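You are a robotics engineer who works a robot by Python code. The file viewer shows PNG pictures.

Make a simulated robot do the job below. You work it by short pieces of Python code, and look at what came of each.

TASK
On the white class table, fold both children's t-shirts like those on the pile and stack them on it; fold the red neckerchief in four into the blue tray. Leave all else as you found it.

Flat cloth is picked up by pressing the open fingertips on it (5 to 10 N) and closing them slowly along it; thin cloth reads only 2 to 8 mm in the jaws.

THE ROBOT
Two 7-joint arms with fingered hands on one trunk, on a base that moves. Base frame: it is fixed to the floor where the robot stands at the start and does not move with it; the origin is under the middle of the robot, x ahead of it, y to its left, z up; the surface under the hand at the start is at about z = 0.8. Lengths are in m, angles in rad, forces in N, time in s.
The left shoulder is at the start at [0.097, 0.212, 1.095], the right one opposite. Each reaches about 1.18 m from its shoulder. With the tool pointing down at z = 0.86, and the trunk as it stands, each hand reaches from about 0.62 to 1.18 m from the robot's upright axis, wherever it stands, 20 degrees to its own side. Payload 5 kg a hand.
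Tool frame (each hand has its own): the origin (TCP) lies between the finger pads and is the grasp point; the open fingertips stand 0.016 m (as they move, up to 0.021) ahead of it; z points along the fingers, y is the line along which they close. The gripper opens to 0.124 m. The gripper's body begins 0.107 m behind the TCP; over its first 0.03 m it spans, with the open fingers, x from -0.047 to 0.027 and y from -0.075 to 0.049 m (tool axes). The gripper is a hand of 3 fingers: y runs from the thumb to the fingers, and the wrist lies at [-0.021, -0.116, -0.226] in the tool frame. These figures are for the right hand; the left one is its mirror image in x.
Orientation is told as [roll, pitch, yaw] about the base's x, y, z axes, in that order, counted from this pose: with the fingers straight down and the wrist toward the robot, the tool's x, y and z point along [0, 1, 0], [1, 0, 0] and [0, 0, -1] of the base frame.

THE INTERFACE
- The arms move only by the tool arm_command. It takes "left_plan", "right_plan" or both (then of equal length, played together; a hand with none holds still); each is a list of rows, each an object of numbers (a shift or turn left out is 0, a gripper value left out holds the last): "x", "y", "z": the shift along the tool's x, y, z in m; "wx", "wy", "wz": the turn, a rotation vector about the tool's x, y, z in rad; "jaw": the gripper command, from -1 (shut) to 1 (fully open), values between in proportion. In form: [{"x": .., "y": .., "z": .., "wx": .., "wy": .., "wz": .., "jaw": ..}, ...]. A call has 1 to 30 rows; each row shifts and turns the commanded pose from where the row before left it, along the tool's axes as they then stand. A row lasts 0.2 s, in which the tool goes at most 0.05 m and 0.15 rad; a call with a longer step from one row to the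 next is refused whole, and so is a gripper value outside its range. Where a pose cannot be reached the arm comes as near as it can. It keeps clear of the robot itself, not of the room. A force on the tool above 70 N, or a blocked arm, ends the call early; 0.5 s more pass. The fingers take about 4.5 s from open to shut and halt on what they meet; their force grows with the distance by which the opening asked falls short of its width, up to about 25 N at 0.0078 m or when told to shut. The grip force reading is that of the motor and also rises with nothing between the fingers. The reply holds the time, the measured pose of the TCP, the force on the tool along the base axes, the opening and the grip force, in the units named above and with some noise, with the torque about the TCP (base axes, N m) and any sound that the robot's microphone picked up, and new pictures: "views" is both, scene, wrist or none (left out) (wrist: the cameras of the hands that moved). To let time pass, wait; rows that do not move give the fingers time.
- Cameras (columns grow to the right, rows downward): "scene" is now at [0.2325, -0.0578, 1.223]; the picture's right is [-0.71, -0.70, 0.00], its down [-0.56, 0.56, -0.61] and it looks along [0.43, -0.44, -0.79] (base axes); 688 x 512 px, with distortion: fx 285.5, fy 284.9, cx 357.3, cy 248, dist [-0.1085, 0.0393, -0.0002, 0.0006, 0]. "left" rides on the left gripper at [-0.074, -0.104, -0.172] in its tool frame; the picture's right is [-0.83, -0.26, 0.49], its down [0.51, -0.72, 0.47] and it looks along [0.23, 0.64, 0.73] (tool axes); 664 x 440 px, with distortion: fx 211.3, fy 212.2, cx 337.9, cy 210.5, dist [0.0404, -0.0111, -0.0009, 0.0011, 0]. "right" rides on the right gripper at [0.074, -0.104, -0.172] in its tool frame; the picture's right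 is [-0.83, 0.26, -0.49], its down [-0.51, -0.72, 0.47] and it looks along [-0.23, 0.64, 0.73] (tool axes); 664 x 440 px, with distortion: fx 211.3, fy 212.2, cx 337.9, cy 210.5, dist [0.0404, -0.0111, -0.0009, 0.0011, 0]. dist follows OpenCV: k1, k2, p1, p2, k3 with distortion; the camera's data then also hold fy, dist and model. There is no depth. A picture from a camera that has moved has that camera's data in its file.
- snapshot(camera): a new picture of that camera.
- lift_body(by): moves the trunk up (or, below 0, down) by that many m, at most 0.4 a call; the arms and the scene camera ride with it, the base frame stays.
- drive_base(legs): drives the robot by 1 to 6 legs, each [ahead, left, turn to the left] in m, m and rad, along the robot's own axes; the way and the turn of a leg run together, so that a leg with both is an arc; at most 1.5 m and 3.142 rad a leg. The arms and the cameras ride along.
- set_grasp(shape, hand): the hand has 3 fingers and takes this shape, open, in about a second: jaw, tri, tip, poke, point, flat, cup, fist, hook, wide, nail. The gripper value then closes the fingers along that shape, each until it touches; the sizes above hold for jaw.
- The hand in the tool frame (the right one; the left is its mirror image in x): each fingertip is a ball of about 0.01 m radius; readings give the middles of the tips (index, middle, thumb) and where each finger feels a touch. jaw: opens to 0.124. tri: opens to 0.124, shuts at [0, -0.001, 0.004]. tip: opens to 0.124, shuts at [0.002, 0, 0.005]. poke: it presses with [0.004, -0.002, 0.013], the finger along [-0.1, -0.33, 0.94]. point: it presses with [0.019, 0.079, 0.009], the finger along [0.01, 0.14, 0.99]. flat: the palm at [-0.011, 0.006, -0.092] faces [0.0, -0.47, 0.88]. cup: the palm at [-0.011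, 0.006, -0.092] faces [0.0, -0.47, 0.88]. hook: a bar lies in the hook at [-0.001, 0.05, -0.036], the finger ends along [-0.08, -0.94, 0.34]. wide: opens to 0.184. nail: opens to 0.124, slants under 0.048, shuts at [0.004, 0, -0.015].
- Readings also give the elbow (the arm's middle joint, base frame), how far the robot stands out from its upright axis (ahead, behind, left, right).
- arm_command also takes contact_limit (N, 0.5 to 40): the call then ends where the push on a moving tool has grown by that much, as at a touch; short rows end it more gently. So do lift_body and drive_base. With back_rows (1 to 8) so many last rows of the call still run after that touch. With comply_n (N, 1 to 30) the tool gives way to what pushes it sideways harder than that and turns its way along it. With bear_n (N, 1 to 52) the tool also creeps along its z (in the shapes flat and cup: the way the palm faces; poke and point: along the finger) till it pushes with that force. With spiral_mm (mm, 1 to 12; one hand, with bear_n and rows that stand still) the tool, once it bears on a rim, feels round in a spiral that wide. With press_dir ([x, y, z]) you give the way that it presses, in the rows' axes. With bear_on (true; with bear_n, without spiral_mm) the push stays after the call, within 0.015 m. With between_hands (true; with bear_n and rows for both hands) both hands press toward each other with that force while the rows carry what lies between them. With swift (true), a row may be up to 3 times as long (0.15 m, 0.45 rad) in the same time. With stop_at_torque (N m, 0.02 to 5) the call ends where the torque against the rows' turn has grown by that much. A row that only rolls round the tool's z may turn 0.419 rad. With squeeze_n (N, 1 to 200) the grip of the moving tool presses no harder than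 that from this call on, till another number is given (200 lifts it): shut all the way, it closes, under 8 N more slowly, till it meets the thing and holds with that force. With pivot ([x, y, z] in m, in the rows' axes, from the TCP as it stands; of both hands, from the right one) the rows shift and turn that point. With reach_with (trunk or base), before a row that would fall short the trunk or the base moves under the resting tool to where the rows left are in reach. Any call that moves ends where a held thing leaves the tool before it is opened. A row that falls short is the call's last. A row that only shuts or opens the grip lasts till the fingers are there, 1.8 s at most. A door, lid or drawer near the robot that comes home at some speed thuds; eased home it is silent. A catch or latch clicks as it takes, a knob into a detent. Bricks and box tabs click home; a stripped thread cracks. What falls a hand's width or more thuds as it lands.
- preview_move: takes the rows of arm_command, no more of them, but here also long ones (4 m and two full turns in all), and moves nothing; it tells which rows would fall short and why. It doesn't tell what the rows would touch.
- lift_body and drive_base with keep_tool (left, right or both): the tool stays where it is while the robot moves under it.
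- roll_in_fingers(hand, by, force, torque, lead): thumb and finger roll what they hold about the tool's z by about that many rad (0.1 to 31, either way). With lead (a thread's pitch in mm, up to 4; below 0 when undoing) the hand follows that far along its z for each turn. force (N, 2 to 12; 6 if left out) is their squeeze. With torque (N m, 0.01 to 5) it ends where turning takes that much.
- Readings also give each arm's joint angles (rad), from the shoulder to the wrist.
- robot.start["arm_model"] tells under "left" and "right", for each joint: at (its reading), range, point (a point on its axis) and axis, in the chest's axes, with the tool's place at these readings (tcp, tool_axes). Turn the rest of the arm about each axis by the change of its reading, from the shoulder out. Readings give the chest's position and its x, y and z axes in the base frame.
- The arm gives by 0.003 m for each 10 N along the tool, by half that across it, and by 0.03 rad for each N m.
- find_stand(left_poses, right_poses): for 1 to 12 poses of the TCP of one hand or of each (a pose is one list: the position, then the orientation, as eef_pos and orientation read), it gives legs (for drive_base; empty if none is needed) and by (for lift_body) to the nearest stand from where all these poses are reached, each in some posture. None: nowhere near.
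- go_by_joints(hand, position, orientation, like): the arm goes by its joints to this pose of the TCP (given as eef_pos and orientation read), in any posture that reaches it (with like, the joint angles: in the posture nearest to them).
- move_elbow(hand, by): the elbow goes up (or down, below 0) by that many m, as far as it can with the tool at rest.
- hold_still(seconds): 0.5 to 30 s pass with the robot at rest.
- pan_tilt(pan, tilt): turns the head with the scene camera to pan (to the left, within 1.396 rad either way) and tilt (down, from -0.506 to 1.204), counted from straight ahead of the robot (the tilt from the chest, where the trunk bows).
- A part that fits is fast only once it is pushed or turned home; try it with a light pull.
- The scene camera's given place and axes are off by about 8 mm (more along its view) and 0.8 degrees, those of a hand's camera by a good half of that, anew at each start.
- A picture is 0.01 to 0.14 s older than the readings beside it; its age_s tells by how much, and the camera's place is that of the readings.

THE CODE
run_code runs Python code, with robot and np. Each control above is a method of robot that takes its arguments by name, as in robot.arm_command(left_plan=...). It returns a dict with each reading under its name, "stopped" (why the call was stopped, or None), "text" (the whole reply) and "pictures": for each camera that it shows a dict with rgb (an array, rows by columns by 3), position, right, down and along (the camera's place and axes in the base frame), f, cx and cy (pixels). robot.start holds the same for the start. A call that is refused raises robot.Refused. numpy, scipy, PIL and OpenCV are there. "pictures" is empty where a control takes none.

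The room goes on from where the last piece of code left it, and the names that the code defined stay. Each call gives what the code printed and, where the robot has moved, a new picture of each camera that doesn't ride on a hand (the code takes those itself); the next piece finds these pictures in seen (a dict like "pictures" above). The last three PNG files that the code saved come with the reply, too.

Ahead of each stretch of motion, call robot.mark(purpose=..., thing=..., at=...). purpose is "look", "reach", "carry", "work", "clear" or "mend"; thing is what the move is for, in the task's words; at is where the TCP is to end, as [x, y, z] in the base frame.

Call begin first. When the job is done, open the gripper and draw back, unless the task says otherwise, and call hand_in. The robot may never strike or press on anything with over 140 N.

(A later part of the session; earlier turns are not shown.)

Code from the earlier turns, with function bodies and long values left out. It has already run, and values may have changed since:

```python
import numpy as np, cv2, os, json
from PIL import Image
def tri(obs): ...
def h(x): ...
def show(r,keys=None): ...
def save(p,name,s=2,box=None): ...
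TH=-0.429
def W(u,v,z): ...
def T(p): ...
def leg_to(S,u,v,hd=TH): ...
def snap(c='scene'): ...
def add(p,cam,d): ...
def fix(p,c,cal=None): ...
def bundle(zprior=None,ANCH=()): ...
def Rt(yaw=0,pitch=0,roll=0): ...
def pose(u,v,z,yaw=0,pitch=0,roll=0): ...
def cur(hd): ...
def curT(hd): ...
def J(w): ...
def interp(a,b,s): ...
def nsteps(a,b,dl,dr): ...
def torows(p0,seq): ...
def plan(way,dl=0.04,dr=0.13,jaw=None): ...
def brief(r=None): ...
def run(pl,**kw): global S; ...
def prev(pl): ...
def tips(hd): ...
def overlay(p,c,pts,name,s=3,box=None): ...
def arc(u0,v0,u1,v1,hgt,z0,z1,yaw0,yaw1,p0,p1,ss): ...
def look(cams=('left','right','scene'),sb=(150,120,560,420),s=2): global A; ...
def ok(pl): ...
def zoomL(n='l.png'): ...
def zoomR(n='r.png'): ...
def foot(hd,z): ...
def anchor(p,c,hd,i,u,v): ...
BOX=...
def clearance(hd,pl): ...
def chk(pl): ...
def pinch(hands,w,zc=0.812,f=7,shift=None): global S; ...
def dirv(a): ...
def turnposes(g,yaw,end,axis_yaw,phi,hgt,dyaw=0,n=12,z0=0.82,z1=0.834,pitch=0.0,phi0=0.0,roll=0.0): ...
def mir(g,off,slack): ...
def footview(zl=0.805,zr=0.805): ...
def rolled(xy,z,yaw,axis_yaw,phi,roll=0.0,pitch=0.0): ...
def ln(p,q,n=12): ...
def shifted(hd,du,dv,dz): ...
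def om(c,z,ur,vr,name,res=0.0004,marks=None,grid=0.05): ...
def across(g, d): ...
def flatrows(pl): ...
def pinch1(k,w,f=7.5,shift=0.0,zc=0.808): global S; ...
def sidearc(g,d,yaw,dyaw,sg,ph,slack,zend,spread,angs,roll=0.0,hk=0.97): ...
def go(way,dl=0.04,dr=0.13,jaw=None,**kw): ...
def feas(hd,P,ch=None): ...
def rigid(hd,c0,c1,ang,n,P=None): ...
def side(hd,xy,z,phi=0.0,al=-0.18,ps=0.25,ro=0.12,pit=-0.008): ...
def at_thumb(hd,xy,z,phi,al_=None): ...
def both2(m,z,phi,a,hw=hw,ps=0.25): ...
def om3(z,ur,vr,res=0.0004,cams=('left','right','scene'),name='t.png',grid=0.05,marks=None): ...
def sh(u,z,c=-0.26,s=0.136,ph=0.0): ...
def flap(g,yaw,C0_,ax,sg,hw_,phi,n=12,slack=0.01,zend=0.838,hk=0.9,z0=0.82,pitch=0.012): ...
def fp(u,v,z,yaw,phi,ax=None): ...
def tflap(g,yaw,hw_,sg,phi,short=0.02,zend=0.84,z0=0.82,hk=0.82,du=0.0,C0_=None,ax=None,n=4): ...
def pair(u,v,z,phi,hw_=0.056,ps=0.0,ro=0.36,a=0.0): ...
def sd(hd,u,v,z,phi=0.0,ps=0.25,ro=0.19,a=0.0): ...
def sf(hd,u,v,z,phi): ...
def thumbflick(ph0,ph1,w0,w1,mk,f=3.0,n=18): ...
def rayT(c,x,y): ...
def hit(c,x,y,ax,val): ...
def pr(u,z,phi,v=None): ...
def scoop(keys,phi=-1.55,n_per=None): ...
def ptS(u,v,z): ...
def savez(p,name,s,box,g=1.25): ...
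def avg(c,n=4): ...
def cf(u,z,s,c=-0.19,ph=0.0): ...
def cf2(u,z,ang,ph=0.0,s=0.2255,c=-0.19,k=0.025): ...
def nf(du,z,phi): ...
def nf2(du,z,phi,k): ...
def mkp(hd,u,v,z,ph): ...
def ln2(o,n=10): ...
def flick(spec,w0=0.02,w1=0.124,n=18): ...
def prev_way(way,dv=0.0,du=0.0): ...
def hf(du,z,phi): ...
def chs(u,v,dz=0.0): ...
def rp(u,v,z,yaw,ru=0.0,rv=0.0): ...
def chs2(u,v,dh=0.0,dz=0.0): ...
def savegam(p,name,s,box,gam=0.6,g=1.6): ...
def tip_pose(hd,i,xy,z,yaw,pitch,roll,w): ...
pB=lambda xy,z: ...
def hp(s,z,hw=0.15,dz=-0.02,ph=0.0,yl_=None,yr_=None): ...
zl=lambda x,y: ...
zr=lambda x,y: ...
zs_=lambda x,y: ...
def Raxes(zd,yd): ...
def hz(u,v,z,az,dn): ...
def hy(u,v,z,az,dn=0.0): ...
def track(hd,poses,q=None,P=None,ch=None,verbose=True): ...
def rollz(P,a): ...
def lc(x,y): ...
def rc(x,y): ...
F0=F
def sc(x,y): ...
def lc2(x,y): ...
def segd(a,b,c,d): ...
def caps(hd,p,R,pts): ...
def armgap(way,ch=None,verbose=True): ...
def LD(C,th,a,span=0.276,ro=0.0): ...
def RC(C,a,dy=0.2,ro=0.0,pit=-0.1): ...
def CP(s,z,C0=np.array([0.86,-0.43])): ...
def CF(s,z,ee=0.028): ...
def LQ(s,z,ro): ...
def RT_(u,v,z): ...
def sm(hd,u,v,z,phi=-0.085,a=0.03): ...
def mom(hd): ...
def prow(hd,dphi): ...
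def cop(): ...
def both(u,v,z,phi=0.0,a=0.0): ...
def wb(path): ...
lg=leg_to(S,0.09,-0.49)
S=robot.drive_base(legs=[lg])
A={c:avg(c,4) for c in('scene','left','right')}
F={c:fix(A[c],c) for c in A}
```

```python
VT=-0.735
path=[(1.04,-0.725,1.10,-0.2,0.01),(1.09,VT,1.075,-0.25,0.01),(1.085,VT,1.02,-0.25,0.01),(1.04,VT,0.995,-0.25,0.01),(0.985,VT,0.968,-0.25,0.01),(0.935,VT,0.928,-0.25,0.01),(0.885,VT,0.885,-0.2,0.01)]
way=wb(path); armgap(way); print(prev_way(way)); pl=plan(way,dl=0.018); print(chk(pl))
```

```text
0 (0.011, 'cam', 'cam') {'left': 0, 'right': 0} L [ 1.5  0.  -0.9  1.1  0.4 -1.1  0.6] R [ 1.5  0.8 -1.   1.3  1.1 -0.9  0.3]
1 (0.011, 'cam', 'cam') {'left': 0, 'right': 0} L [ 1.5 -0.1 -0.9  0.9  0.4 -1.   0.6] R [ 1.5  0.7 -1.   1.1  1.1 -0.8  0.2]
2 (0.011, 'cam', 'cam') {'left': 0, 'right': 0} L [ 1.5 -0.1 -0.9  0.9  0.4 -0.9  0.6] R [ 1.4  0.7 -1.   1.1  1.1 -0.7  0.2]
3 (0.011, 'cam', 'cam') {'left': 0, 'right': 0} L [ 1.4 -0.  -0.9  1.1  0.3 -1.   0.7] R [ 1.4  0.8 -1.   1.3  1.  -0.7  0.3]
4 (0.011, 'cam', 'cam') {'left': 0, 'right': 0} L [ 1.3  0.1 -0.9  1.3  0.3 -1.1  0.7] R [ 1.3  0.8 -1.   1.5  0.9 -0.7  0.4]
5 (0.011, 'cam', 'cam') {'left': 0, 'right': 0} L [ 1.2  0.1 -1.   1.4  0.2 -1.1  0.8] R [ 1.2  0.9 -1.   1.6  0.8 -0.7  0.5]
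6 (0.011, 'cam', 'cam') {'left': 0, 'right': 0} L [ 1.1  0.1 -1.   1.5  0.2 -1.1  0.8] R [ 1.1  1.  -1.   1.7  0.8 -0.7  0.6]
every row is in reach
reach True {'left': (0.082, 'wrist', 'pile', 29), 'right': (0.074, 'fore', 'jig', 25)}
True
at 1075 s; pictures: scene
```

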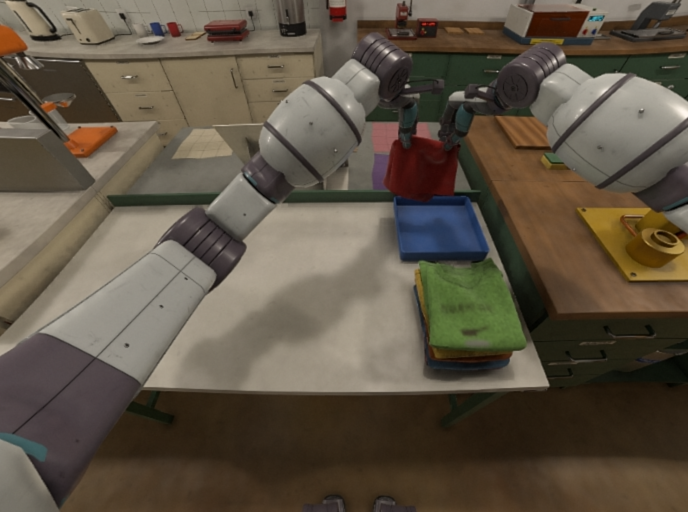

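```python
go(wb(path[:6]),dl=[0.025,0.02,0.016,0.016,0.016,0.016])
show(S,['left_fingertips','right_fingertips'])
A={c:avg(c,4) for c in('scene','left','right')}
save(A['left'],'l.png',2); save(A['right'],'r.png',2); savegam(A['scene'],'a.png',8,(370,140,520,280),0.75,1.8)
```

```text
reach True {'left': (0.1, 'palm', 'carton', 12), 'right': (0.074, 'fore', 'jig', 24)}
t 1081.2 stopped None
  left [ 0.9345 -0.6823  0.9253 -0.235  -0.267  -0.087 ] F [0.7, -0.6, -0.6] w 0.0042 g 24.8 elb [ 0.54 -0.23  1.07]
  right [ 0.9356 -0.7875  0.9292  0.19   -0.293   0.1   ] F [0.2, 0.7, 0.7] w 0.0053 g 24.3 elb [ 0.38 -1.06  1.12]
left_fingertips [[-0.0091, 0.0123, 0.0053], [0.0154, 0.0111, 0.0053], [-0.0019, -0.0087, 0.0019]]
right_fingertips [[0.0103, 0.0122, 0.0054], [-0.0156, 0.0108, 0.0033], [0.0018, -0.0064, 0.0016]]
at 1081 s; pictures: scene, l.png, r.png, a.png
```

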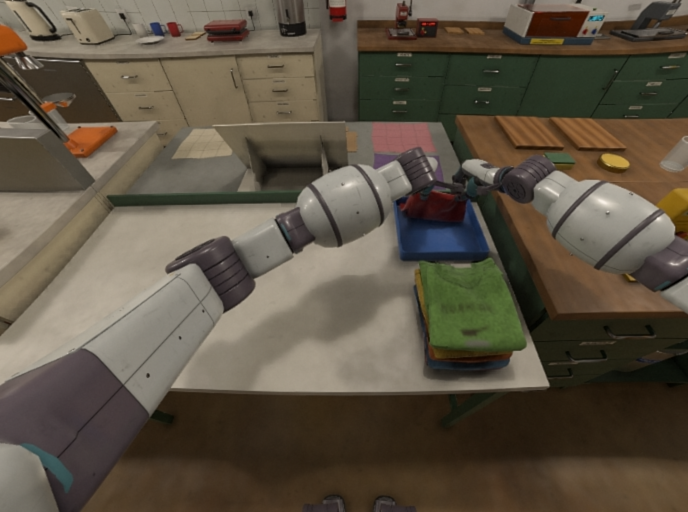

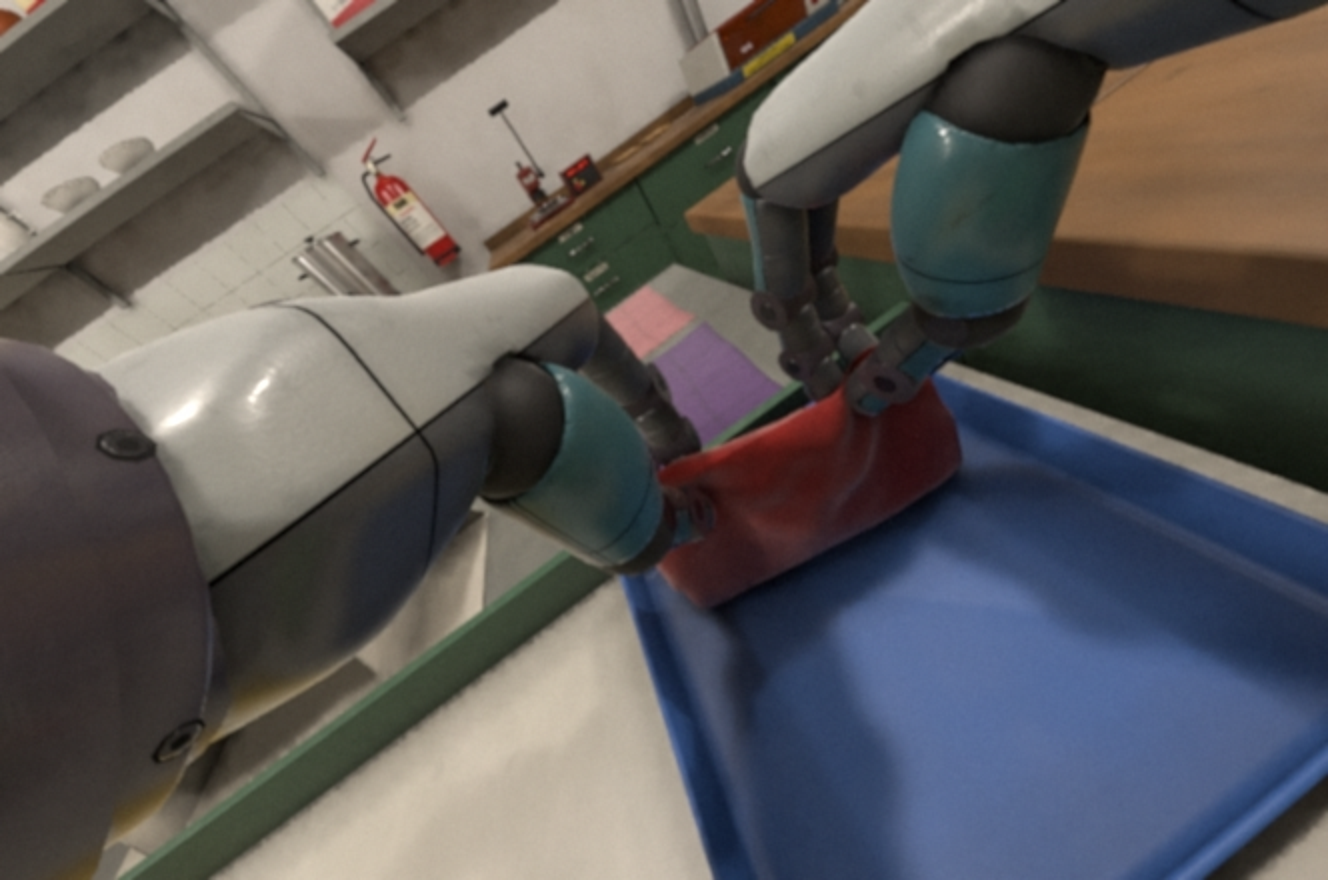

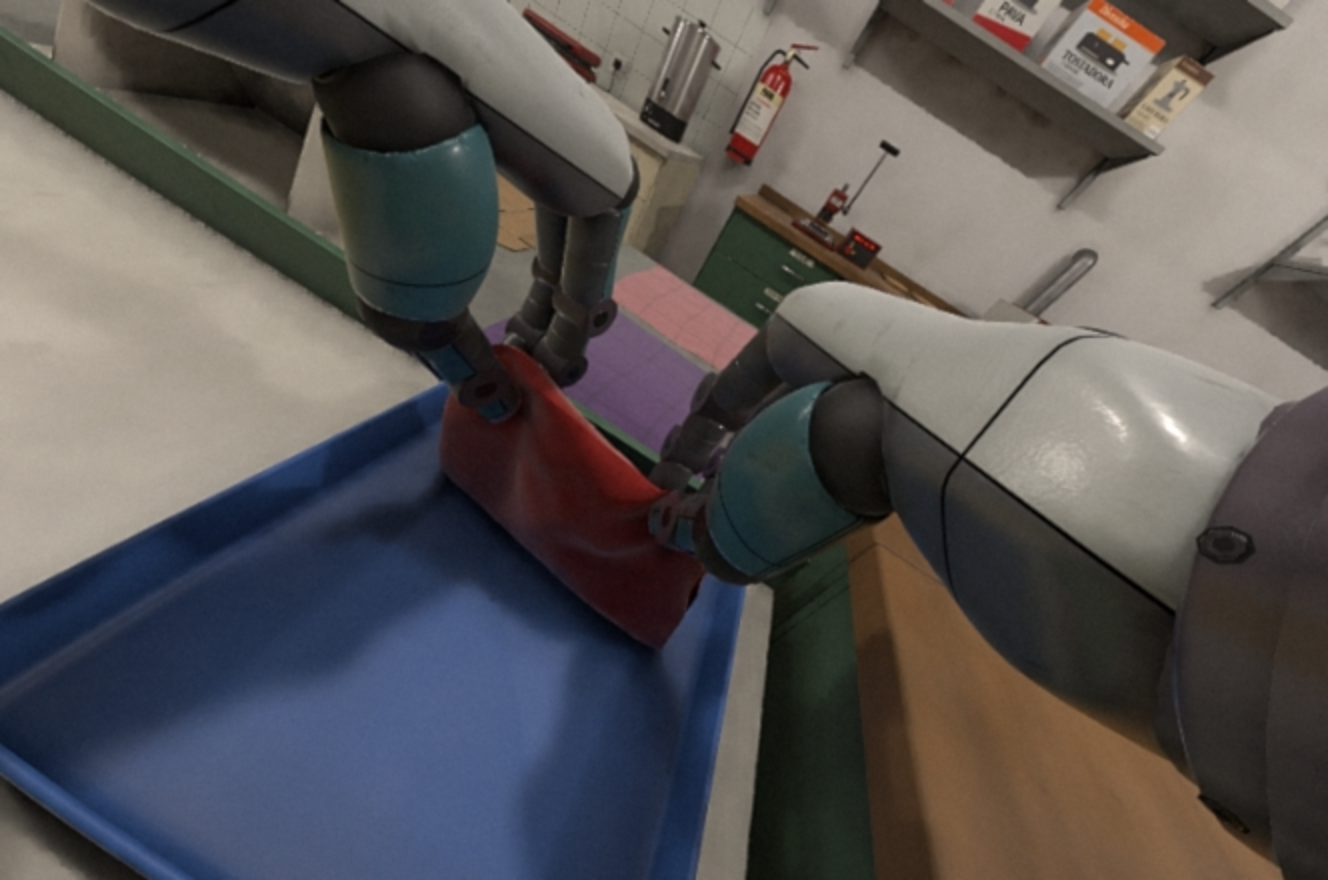

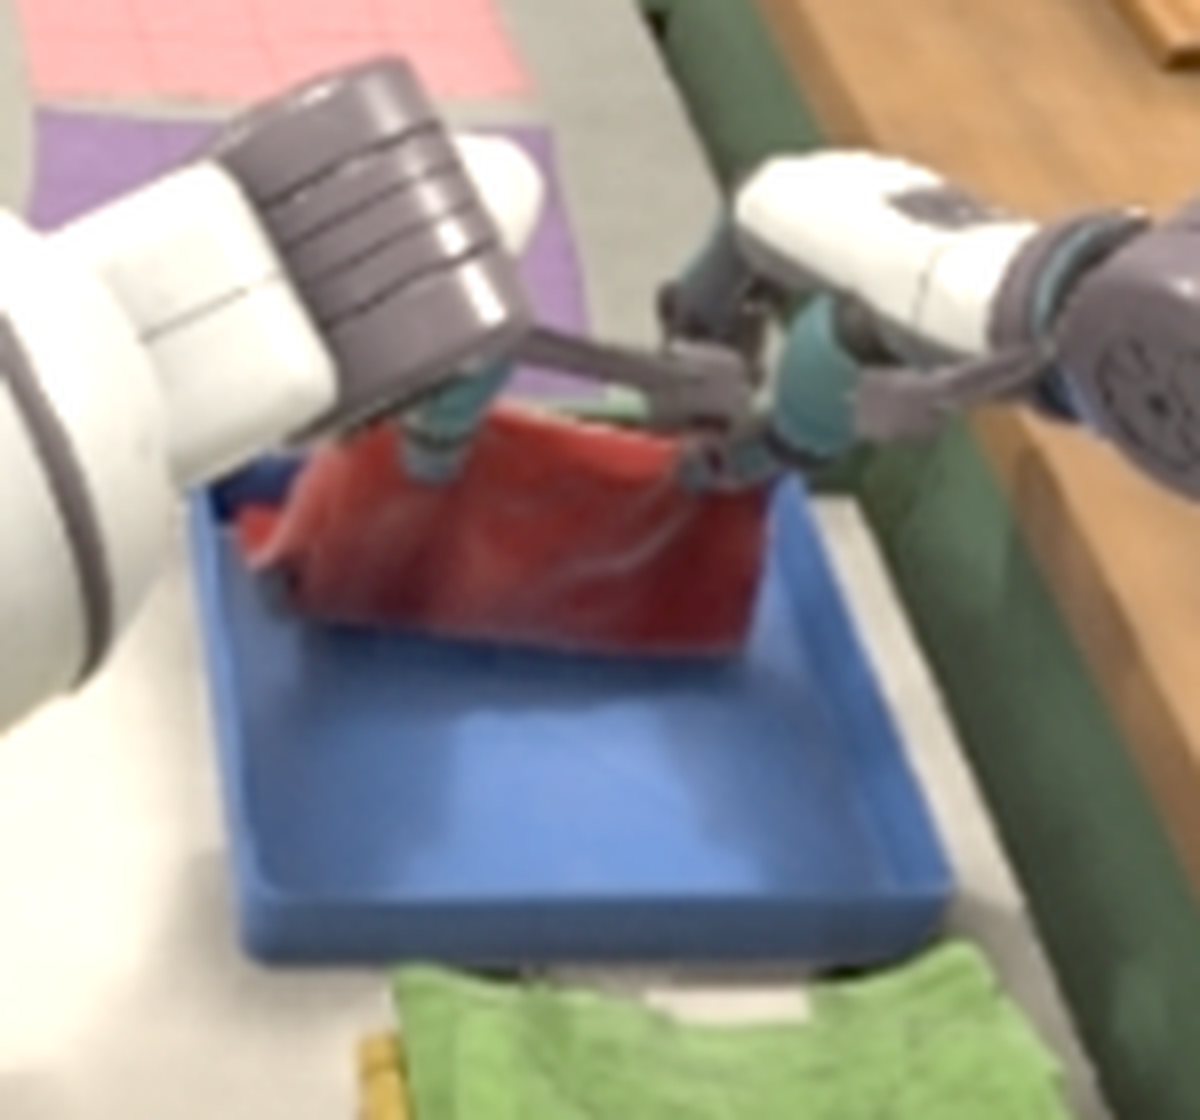

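```python
VT=-0.738
go(wb([(0.885,VT,0.89,-0.22,0.01),(0.84,VT,0.852,-0.15,0.01)]),dl=0.014)
A={c:avg(c,5) for c in('scene','left','right')}
om3(0.815,(0.76,1.06),(-0.88,-0.59),0.0005,cams=('scene','left','right'))
savegam(A['left'],'l.png',4,(264,110,664,440),0.75,1.6); savegam(A['right'],'r.png',4,(0,110,400,440),0.75,1.9)
```

```text
reach True {'left': (0.043, 'palm', 'pile', 9), 'right': (0.042, 'palm', 'pile', 9)}
t 1084.2 stopped None
  left [ 0.84   -0.6844  0.85   -0.227  -0.178  -0.11  ] F [0.1, -0.7, -0.3] w 0.0042 g 24.6 elb [ 0.5  -0.21  1.02]
  right [ 0.8407 -0.7912  0.8545  0.183  -0.194   0.117 ] F [1.0, 0.9, 0.9] w 0.0053 g 24.9 elb [ 0.32 -1.09  1.11]
at 1084 s; pictures: scene, t.png, l.png, r.png
```

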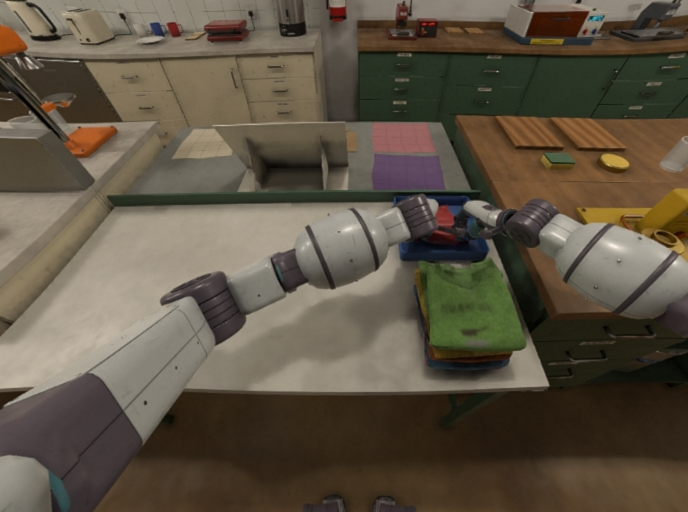

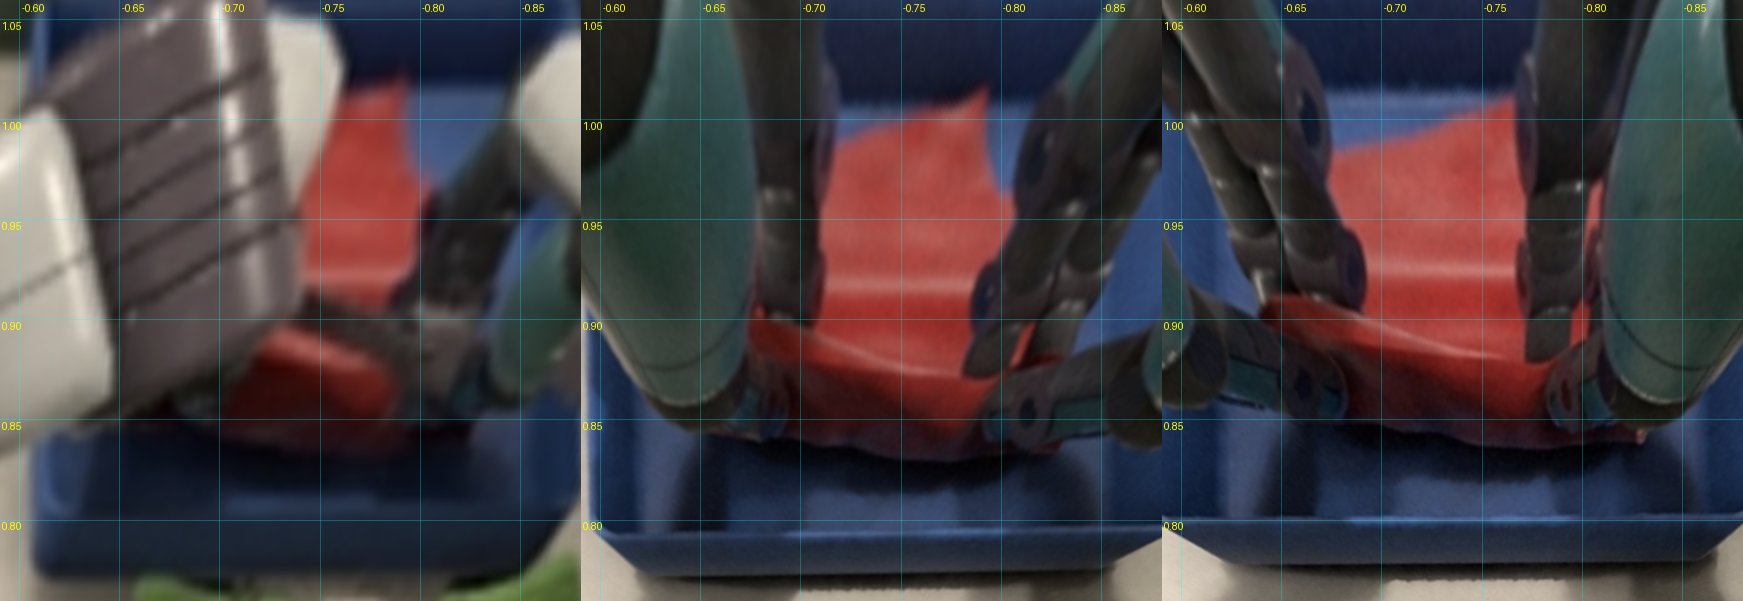

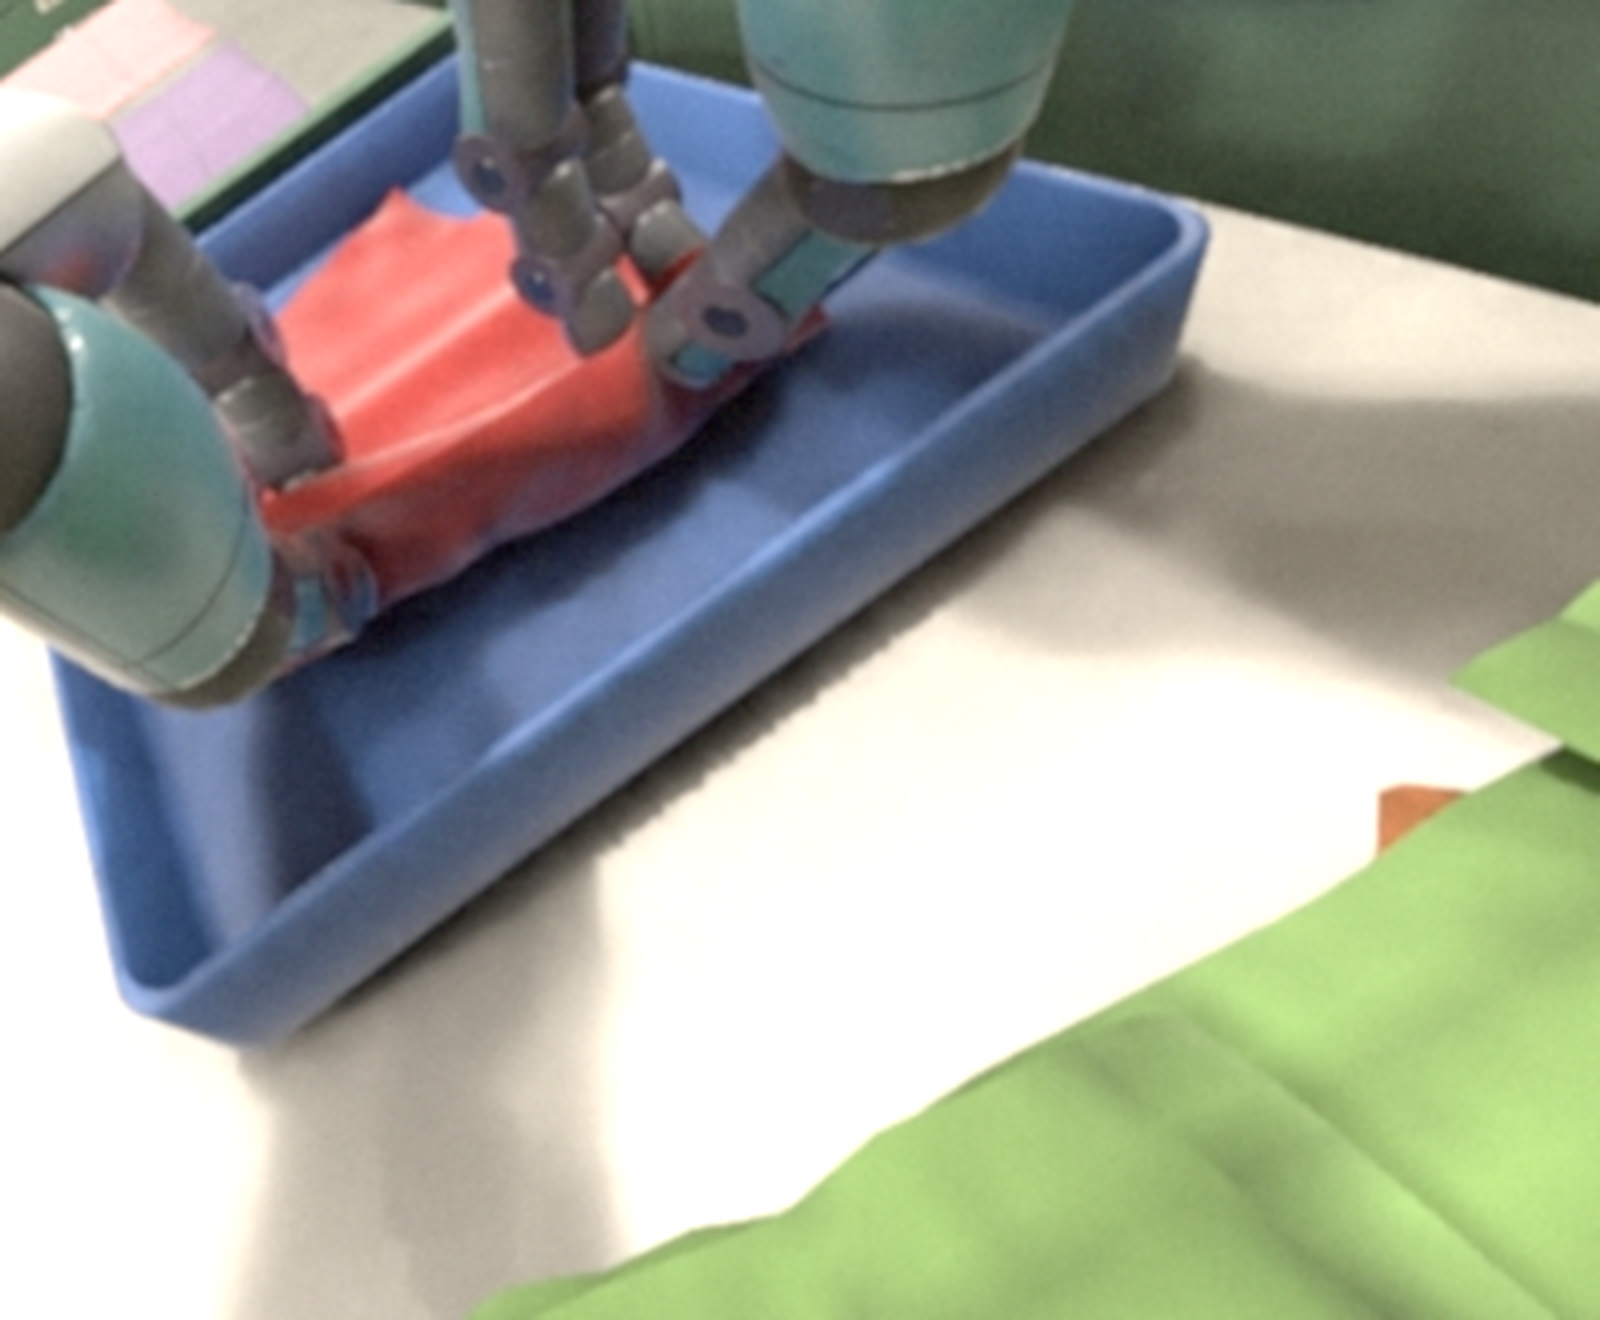

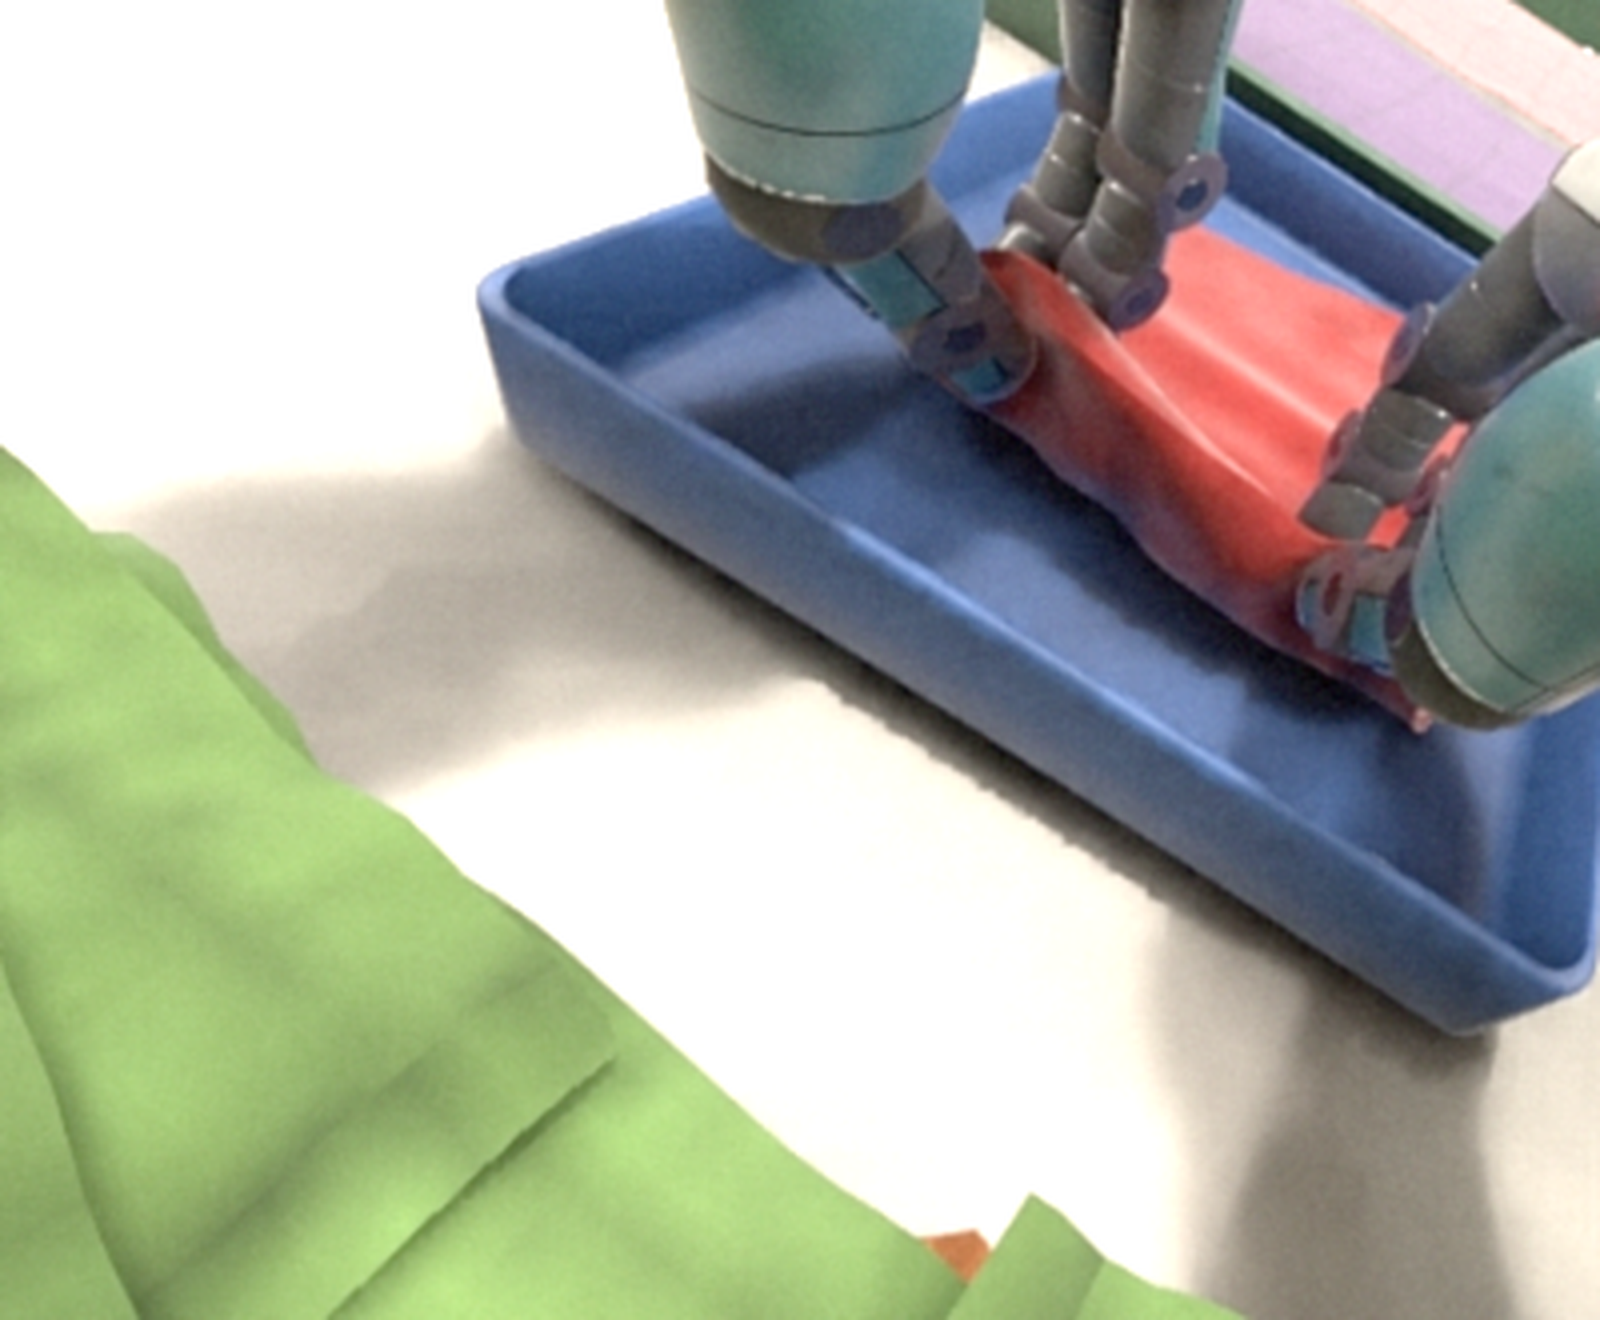

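```python
go(wb([(0.826,VT,0.837,-0.03,0.01)]),dl=0.006,dr=0.04,contact_limit=4)
robot.mark(purpose='clear',thing='red neckerchief',at=list(map(float,W(0.86,-0.80,0.96))))
rows=[{'y':0.0022,'jaw':J(0.008+0.004*(i+1))} for i in range(4)]+[{}]*2
S=robot.arm_command(left_plan=rows,right_plan=rows); brief()
assert min(S['left_gripper_width'],S['right_gripper_width'])>0.018
way=wb([(0.834,VT,0.862,-0.03,0.01),(0.815,VT,0.878,-0.03,0.01),(0.86,VT,0.96,0.1,0.01)])
way['left'][2]=(way['left'][2][0]+W(0,0.045,0),way['left'][2][1]); way['right'][2]=(way['right'][2][0]+W(0,-0.04,0),way['right'][2][1])
go(way,dl=[0.009,0.009,0.022])
A={c:avg(c,8) for c in('scene','left','right')}
om3(0.815,(0.76,1.06),(-0.88,-0.59),0.0005,cams=('scene','left','right'))
savegam(A['left'],'l.png',4,(264,110,664,440),0.75,1.6); savegam(A['right'],'r.png',4,(0,110,400,440),0.75,1.9)
```

```text
reach True {'left': (0.039, 'palm', 'pile', 3), 'right': (0.038, 'palm', 'pile', 3)}
t 1085.7 stopped None
  left [ 0.8252 -0.6849  0.8344 -0.224  -0.058  -0.138 ] F [0.5, -0.5, -0.3] w 0.0042 g 25.4 elb [ 0.5  -0.22  1.02]
  right [ 0.8259 -0.791   0.8386  0.19   -0.078   0.133 ] F [0.9, 1.0, 0.9] w 0.0053 g 25.1 elb [ 0.33 -1.09  1.12]
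t 1087.0 stopped None
  left [ 0.8342 -0.6873  0.8352 -0.224  -0.058  -0.138 ] F [0.6, -0.4, -0.3] w 0.0243 g 0.1 elb [ 0.5  -0.22  1.02]
  right [ 0.8353 -0.7899  0.8397  0.188  -0.079   0.133 ] F [0.6, 0.4, 0.9] w 0.0243 g 0.0 elb [ 0.34 -1.08  1.12]
reach True {'left': (0.05, 'palm', 'pile', 0), 'right': (0.039, 'fore', 'jig', 10)}
t 1090.3 stopped None
  left [ 0.8606 -0.6395  0.9576 -0.231   0.067  -0.167 ] F [0.6, -0.1, -0.6] w 0.0251 g 0.1 elb [ 0.54 -0.2   1.08]
  right [ 0.86   -0.8311  0.9602  0.179   0.052   0.16  ] F [1.0, 0.5, 0.6] w 0.0247 g 0.1 elb [ 0.37 -1.09  1.17]
at 1090 s; pictures: scene, t.png, l.png, r.png
```

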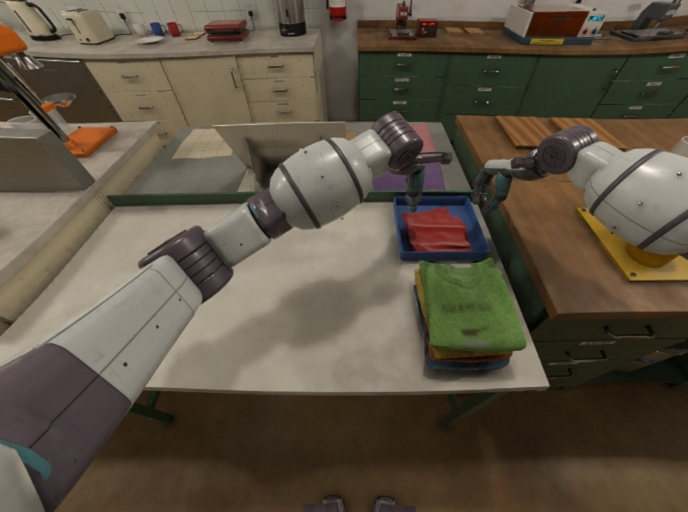

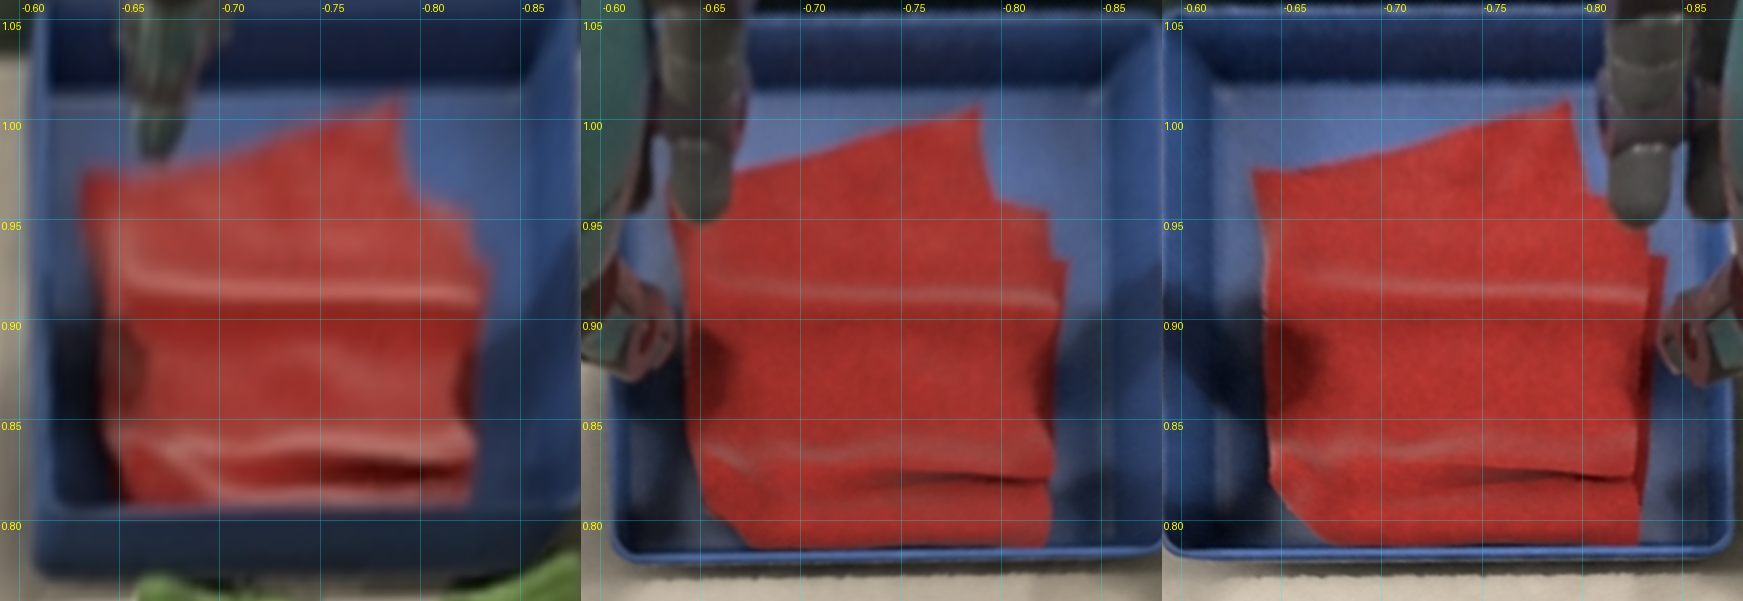

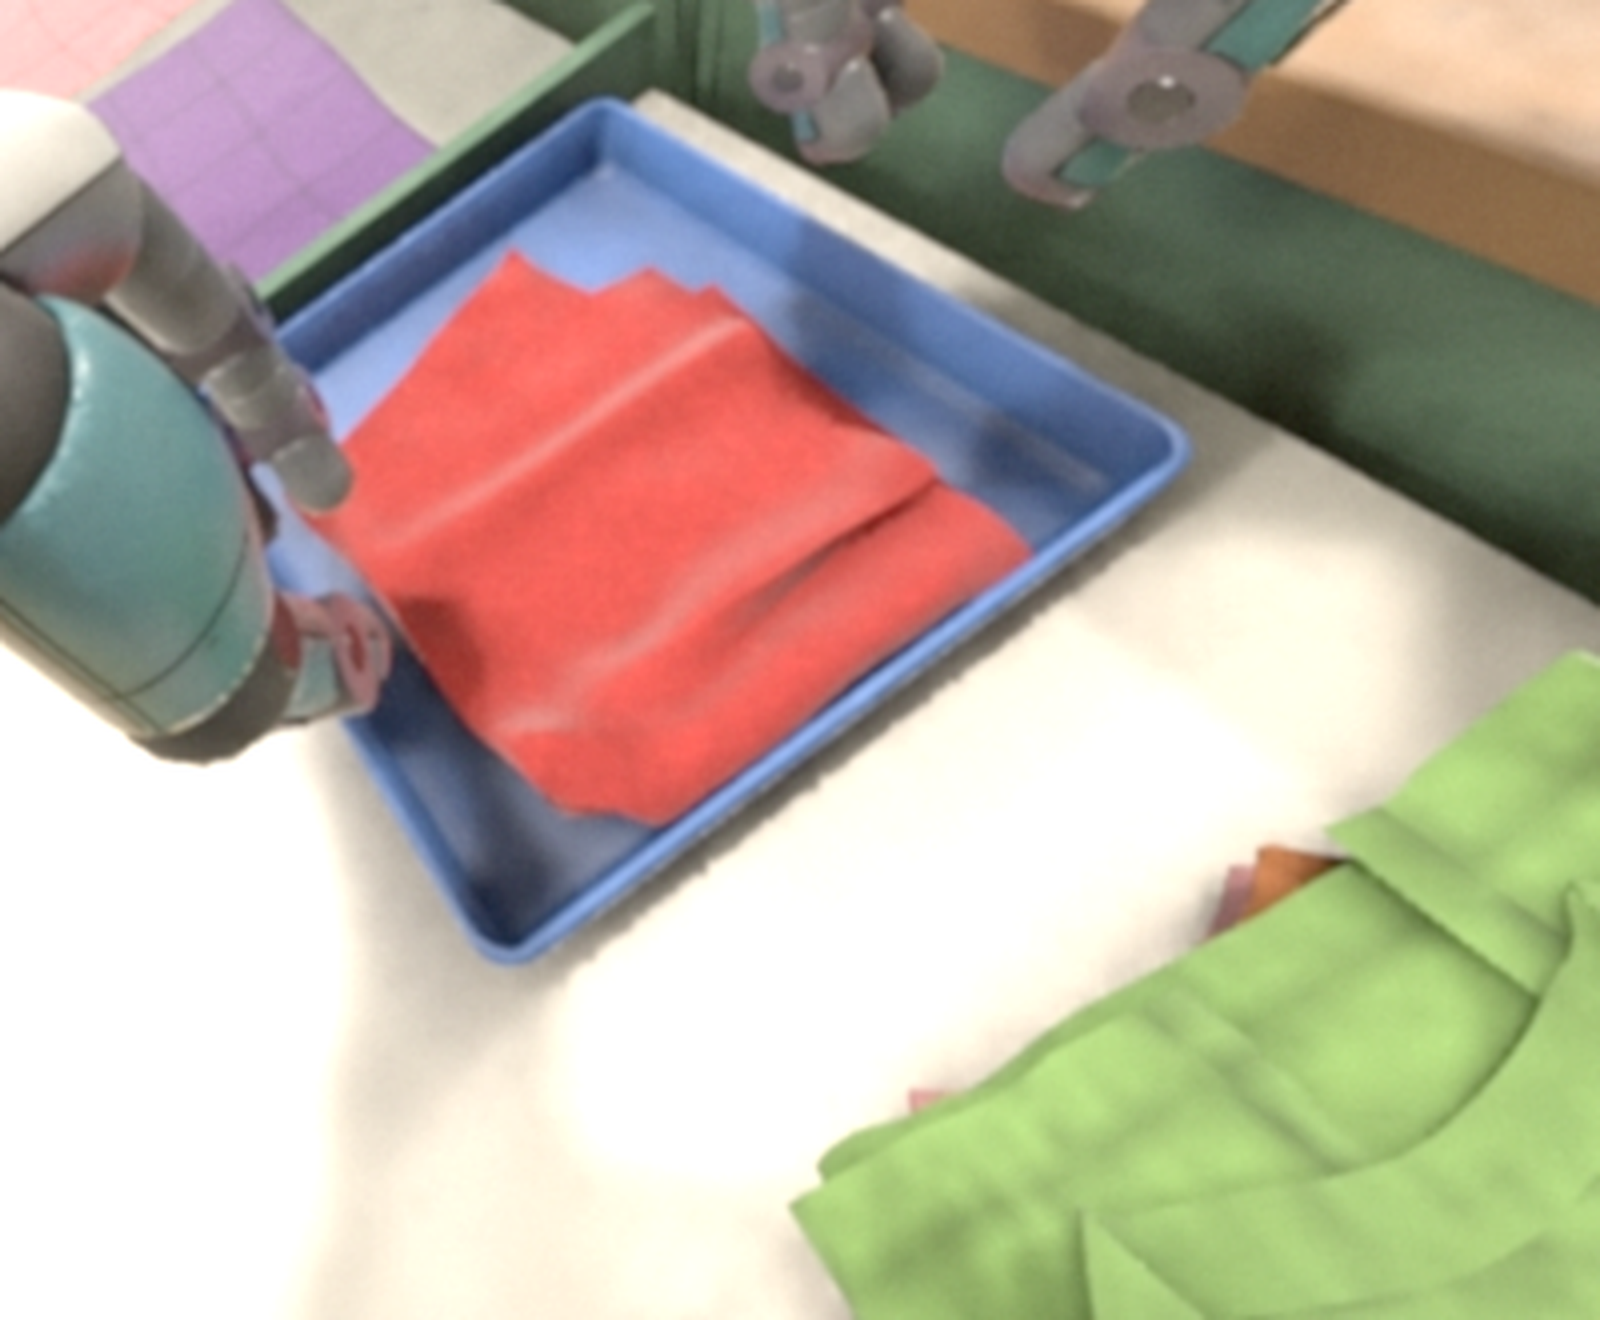

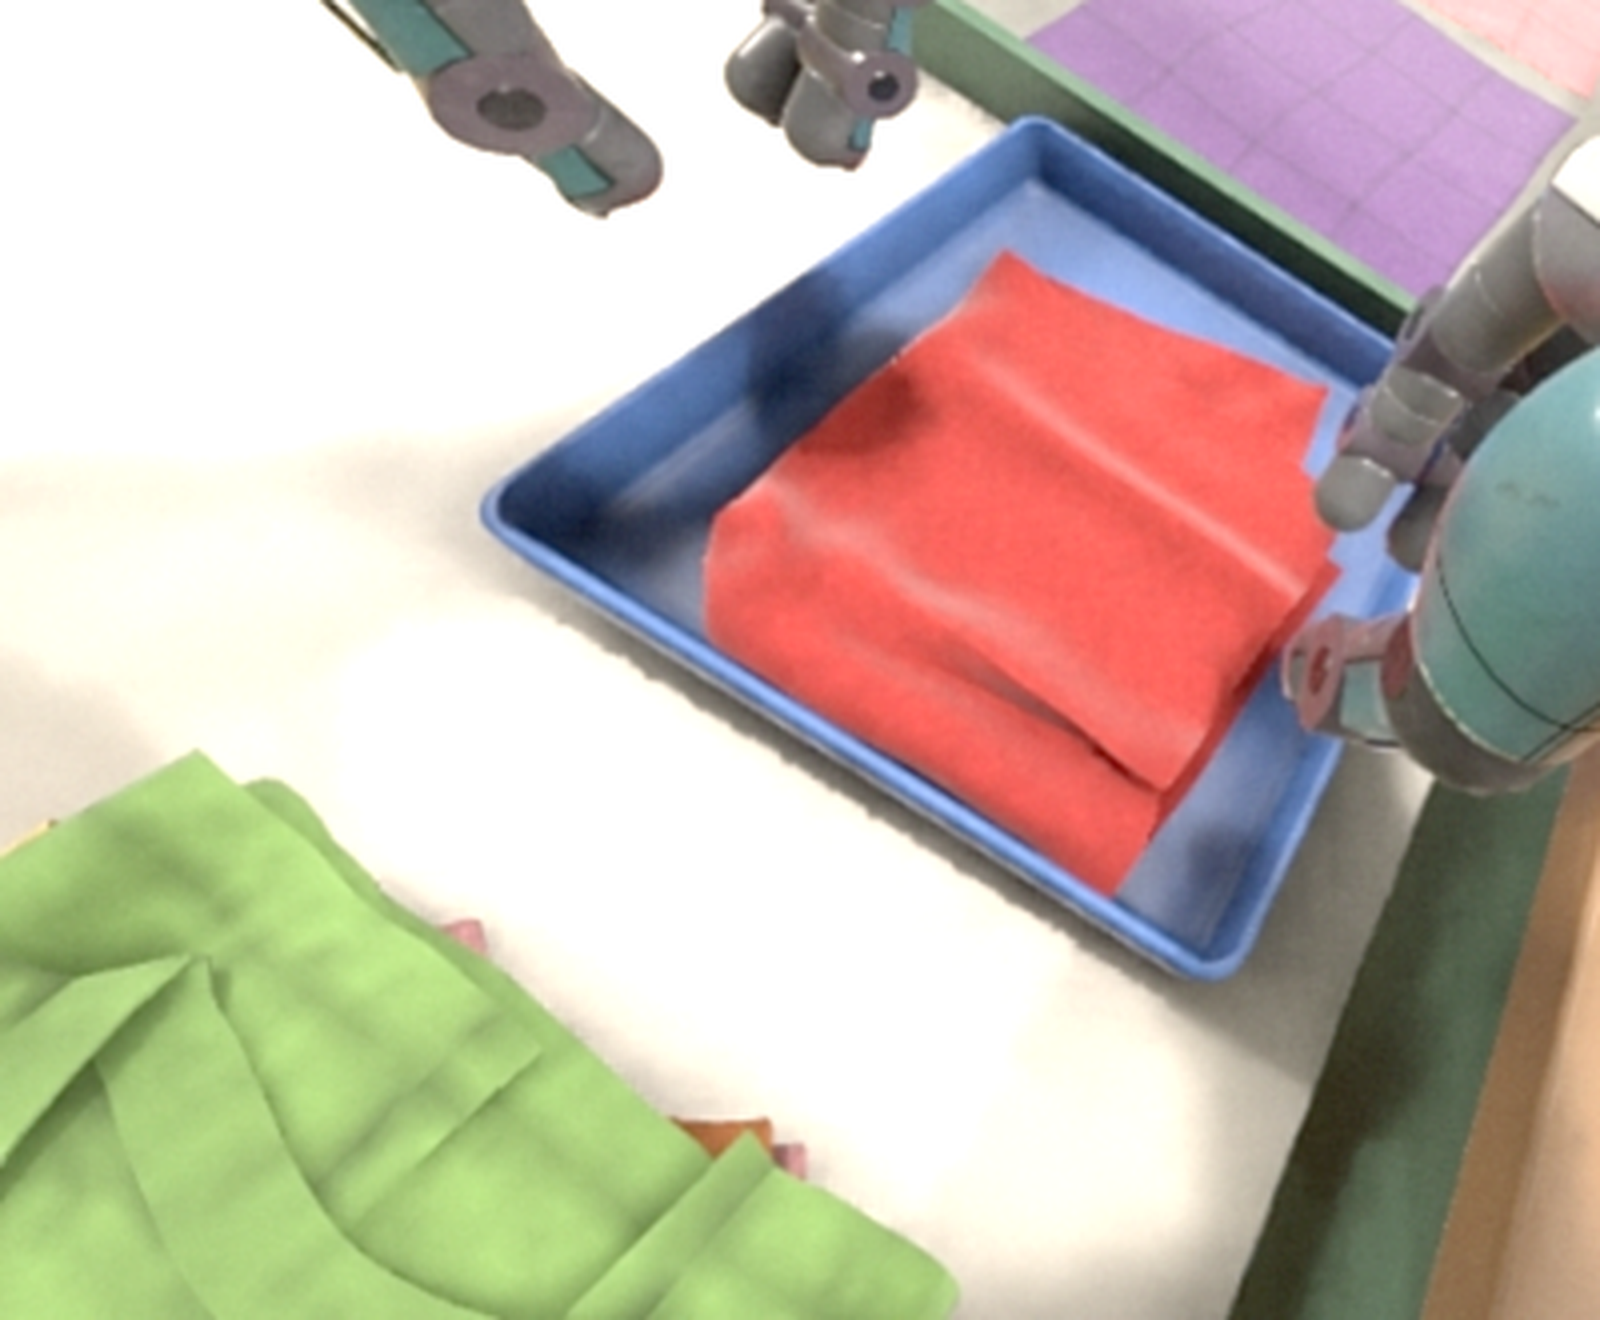

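```python
A={c:avg(c,24) for c in('scene','left','right')}
def enh(p,name,s,box,lo=None,hi=None,ch=(1,0.5,0.5)):
    a=p['rgb'][box[1]:box[3],box[0]:box[2]].astype(float)
    m=(a[...,0]>1.5*a[...,2]); g=a@np.array(ch)
    lo,hi=np.percentile(g[m],[1,99.5]); g=np.clip((g-lo)/(hi-lo),0,1)*255
    out=np.where(m[...,None],g[...,None].repeat(3,2),a*0.9+np.array([0,0,40]))
    Image.fromarray(np.clip(out,0,255).astype(np.uint8)).resize((int(a.shape[1]*s),int(a.shape[0]*s)),Image.BICUBIC).save(name)
enh(A['left'],'l.png',9,(330,160,535,325)); enh(A['right'],'r.png',9,(165,165,350,340)); enh(A['scene'],'a.png',18,(398,200,478,258))
```

```text
at 1090 s; pictures: l.png, r.png, a.png
```

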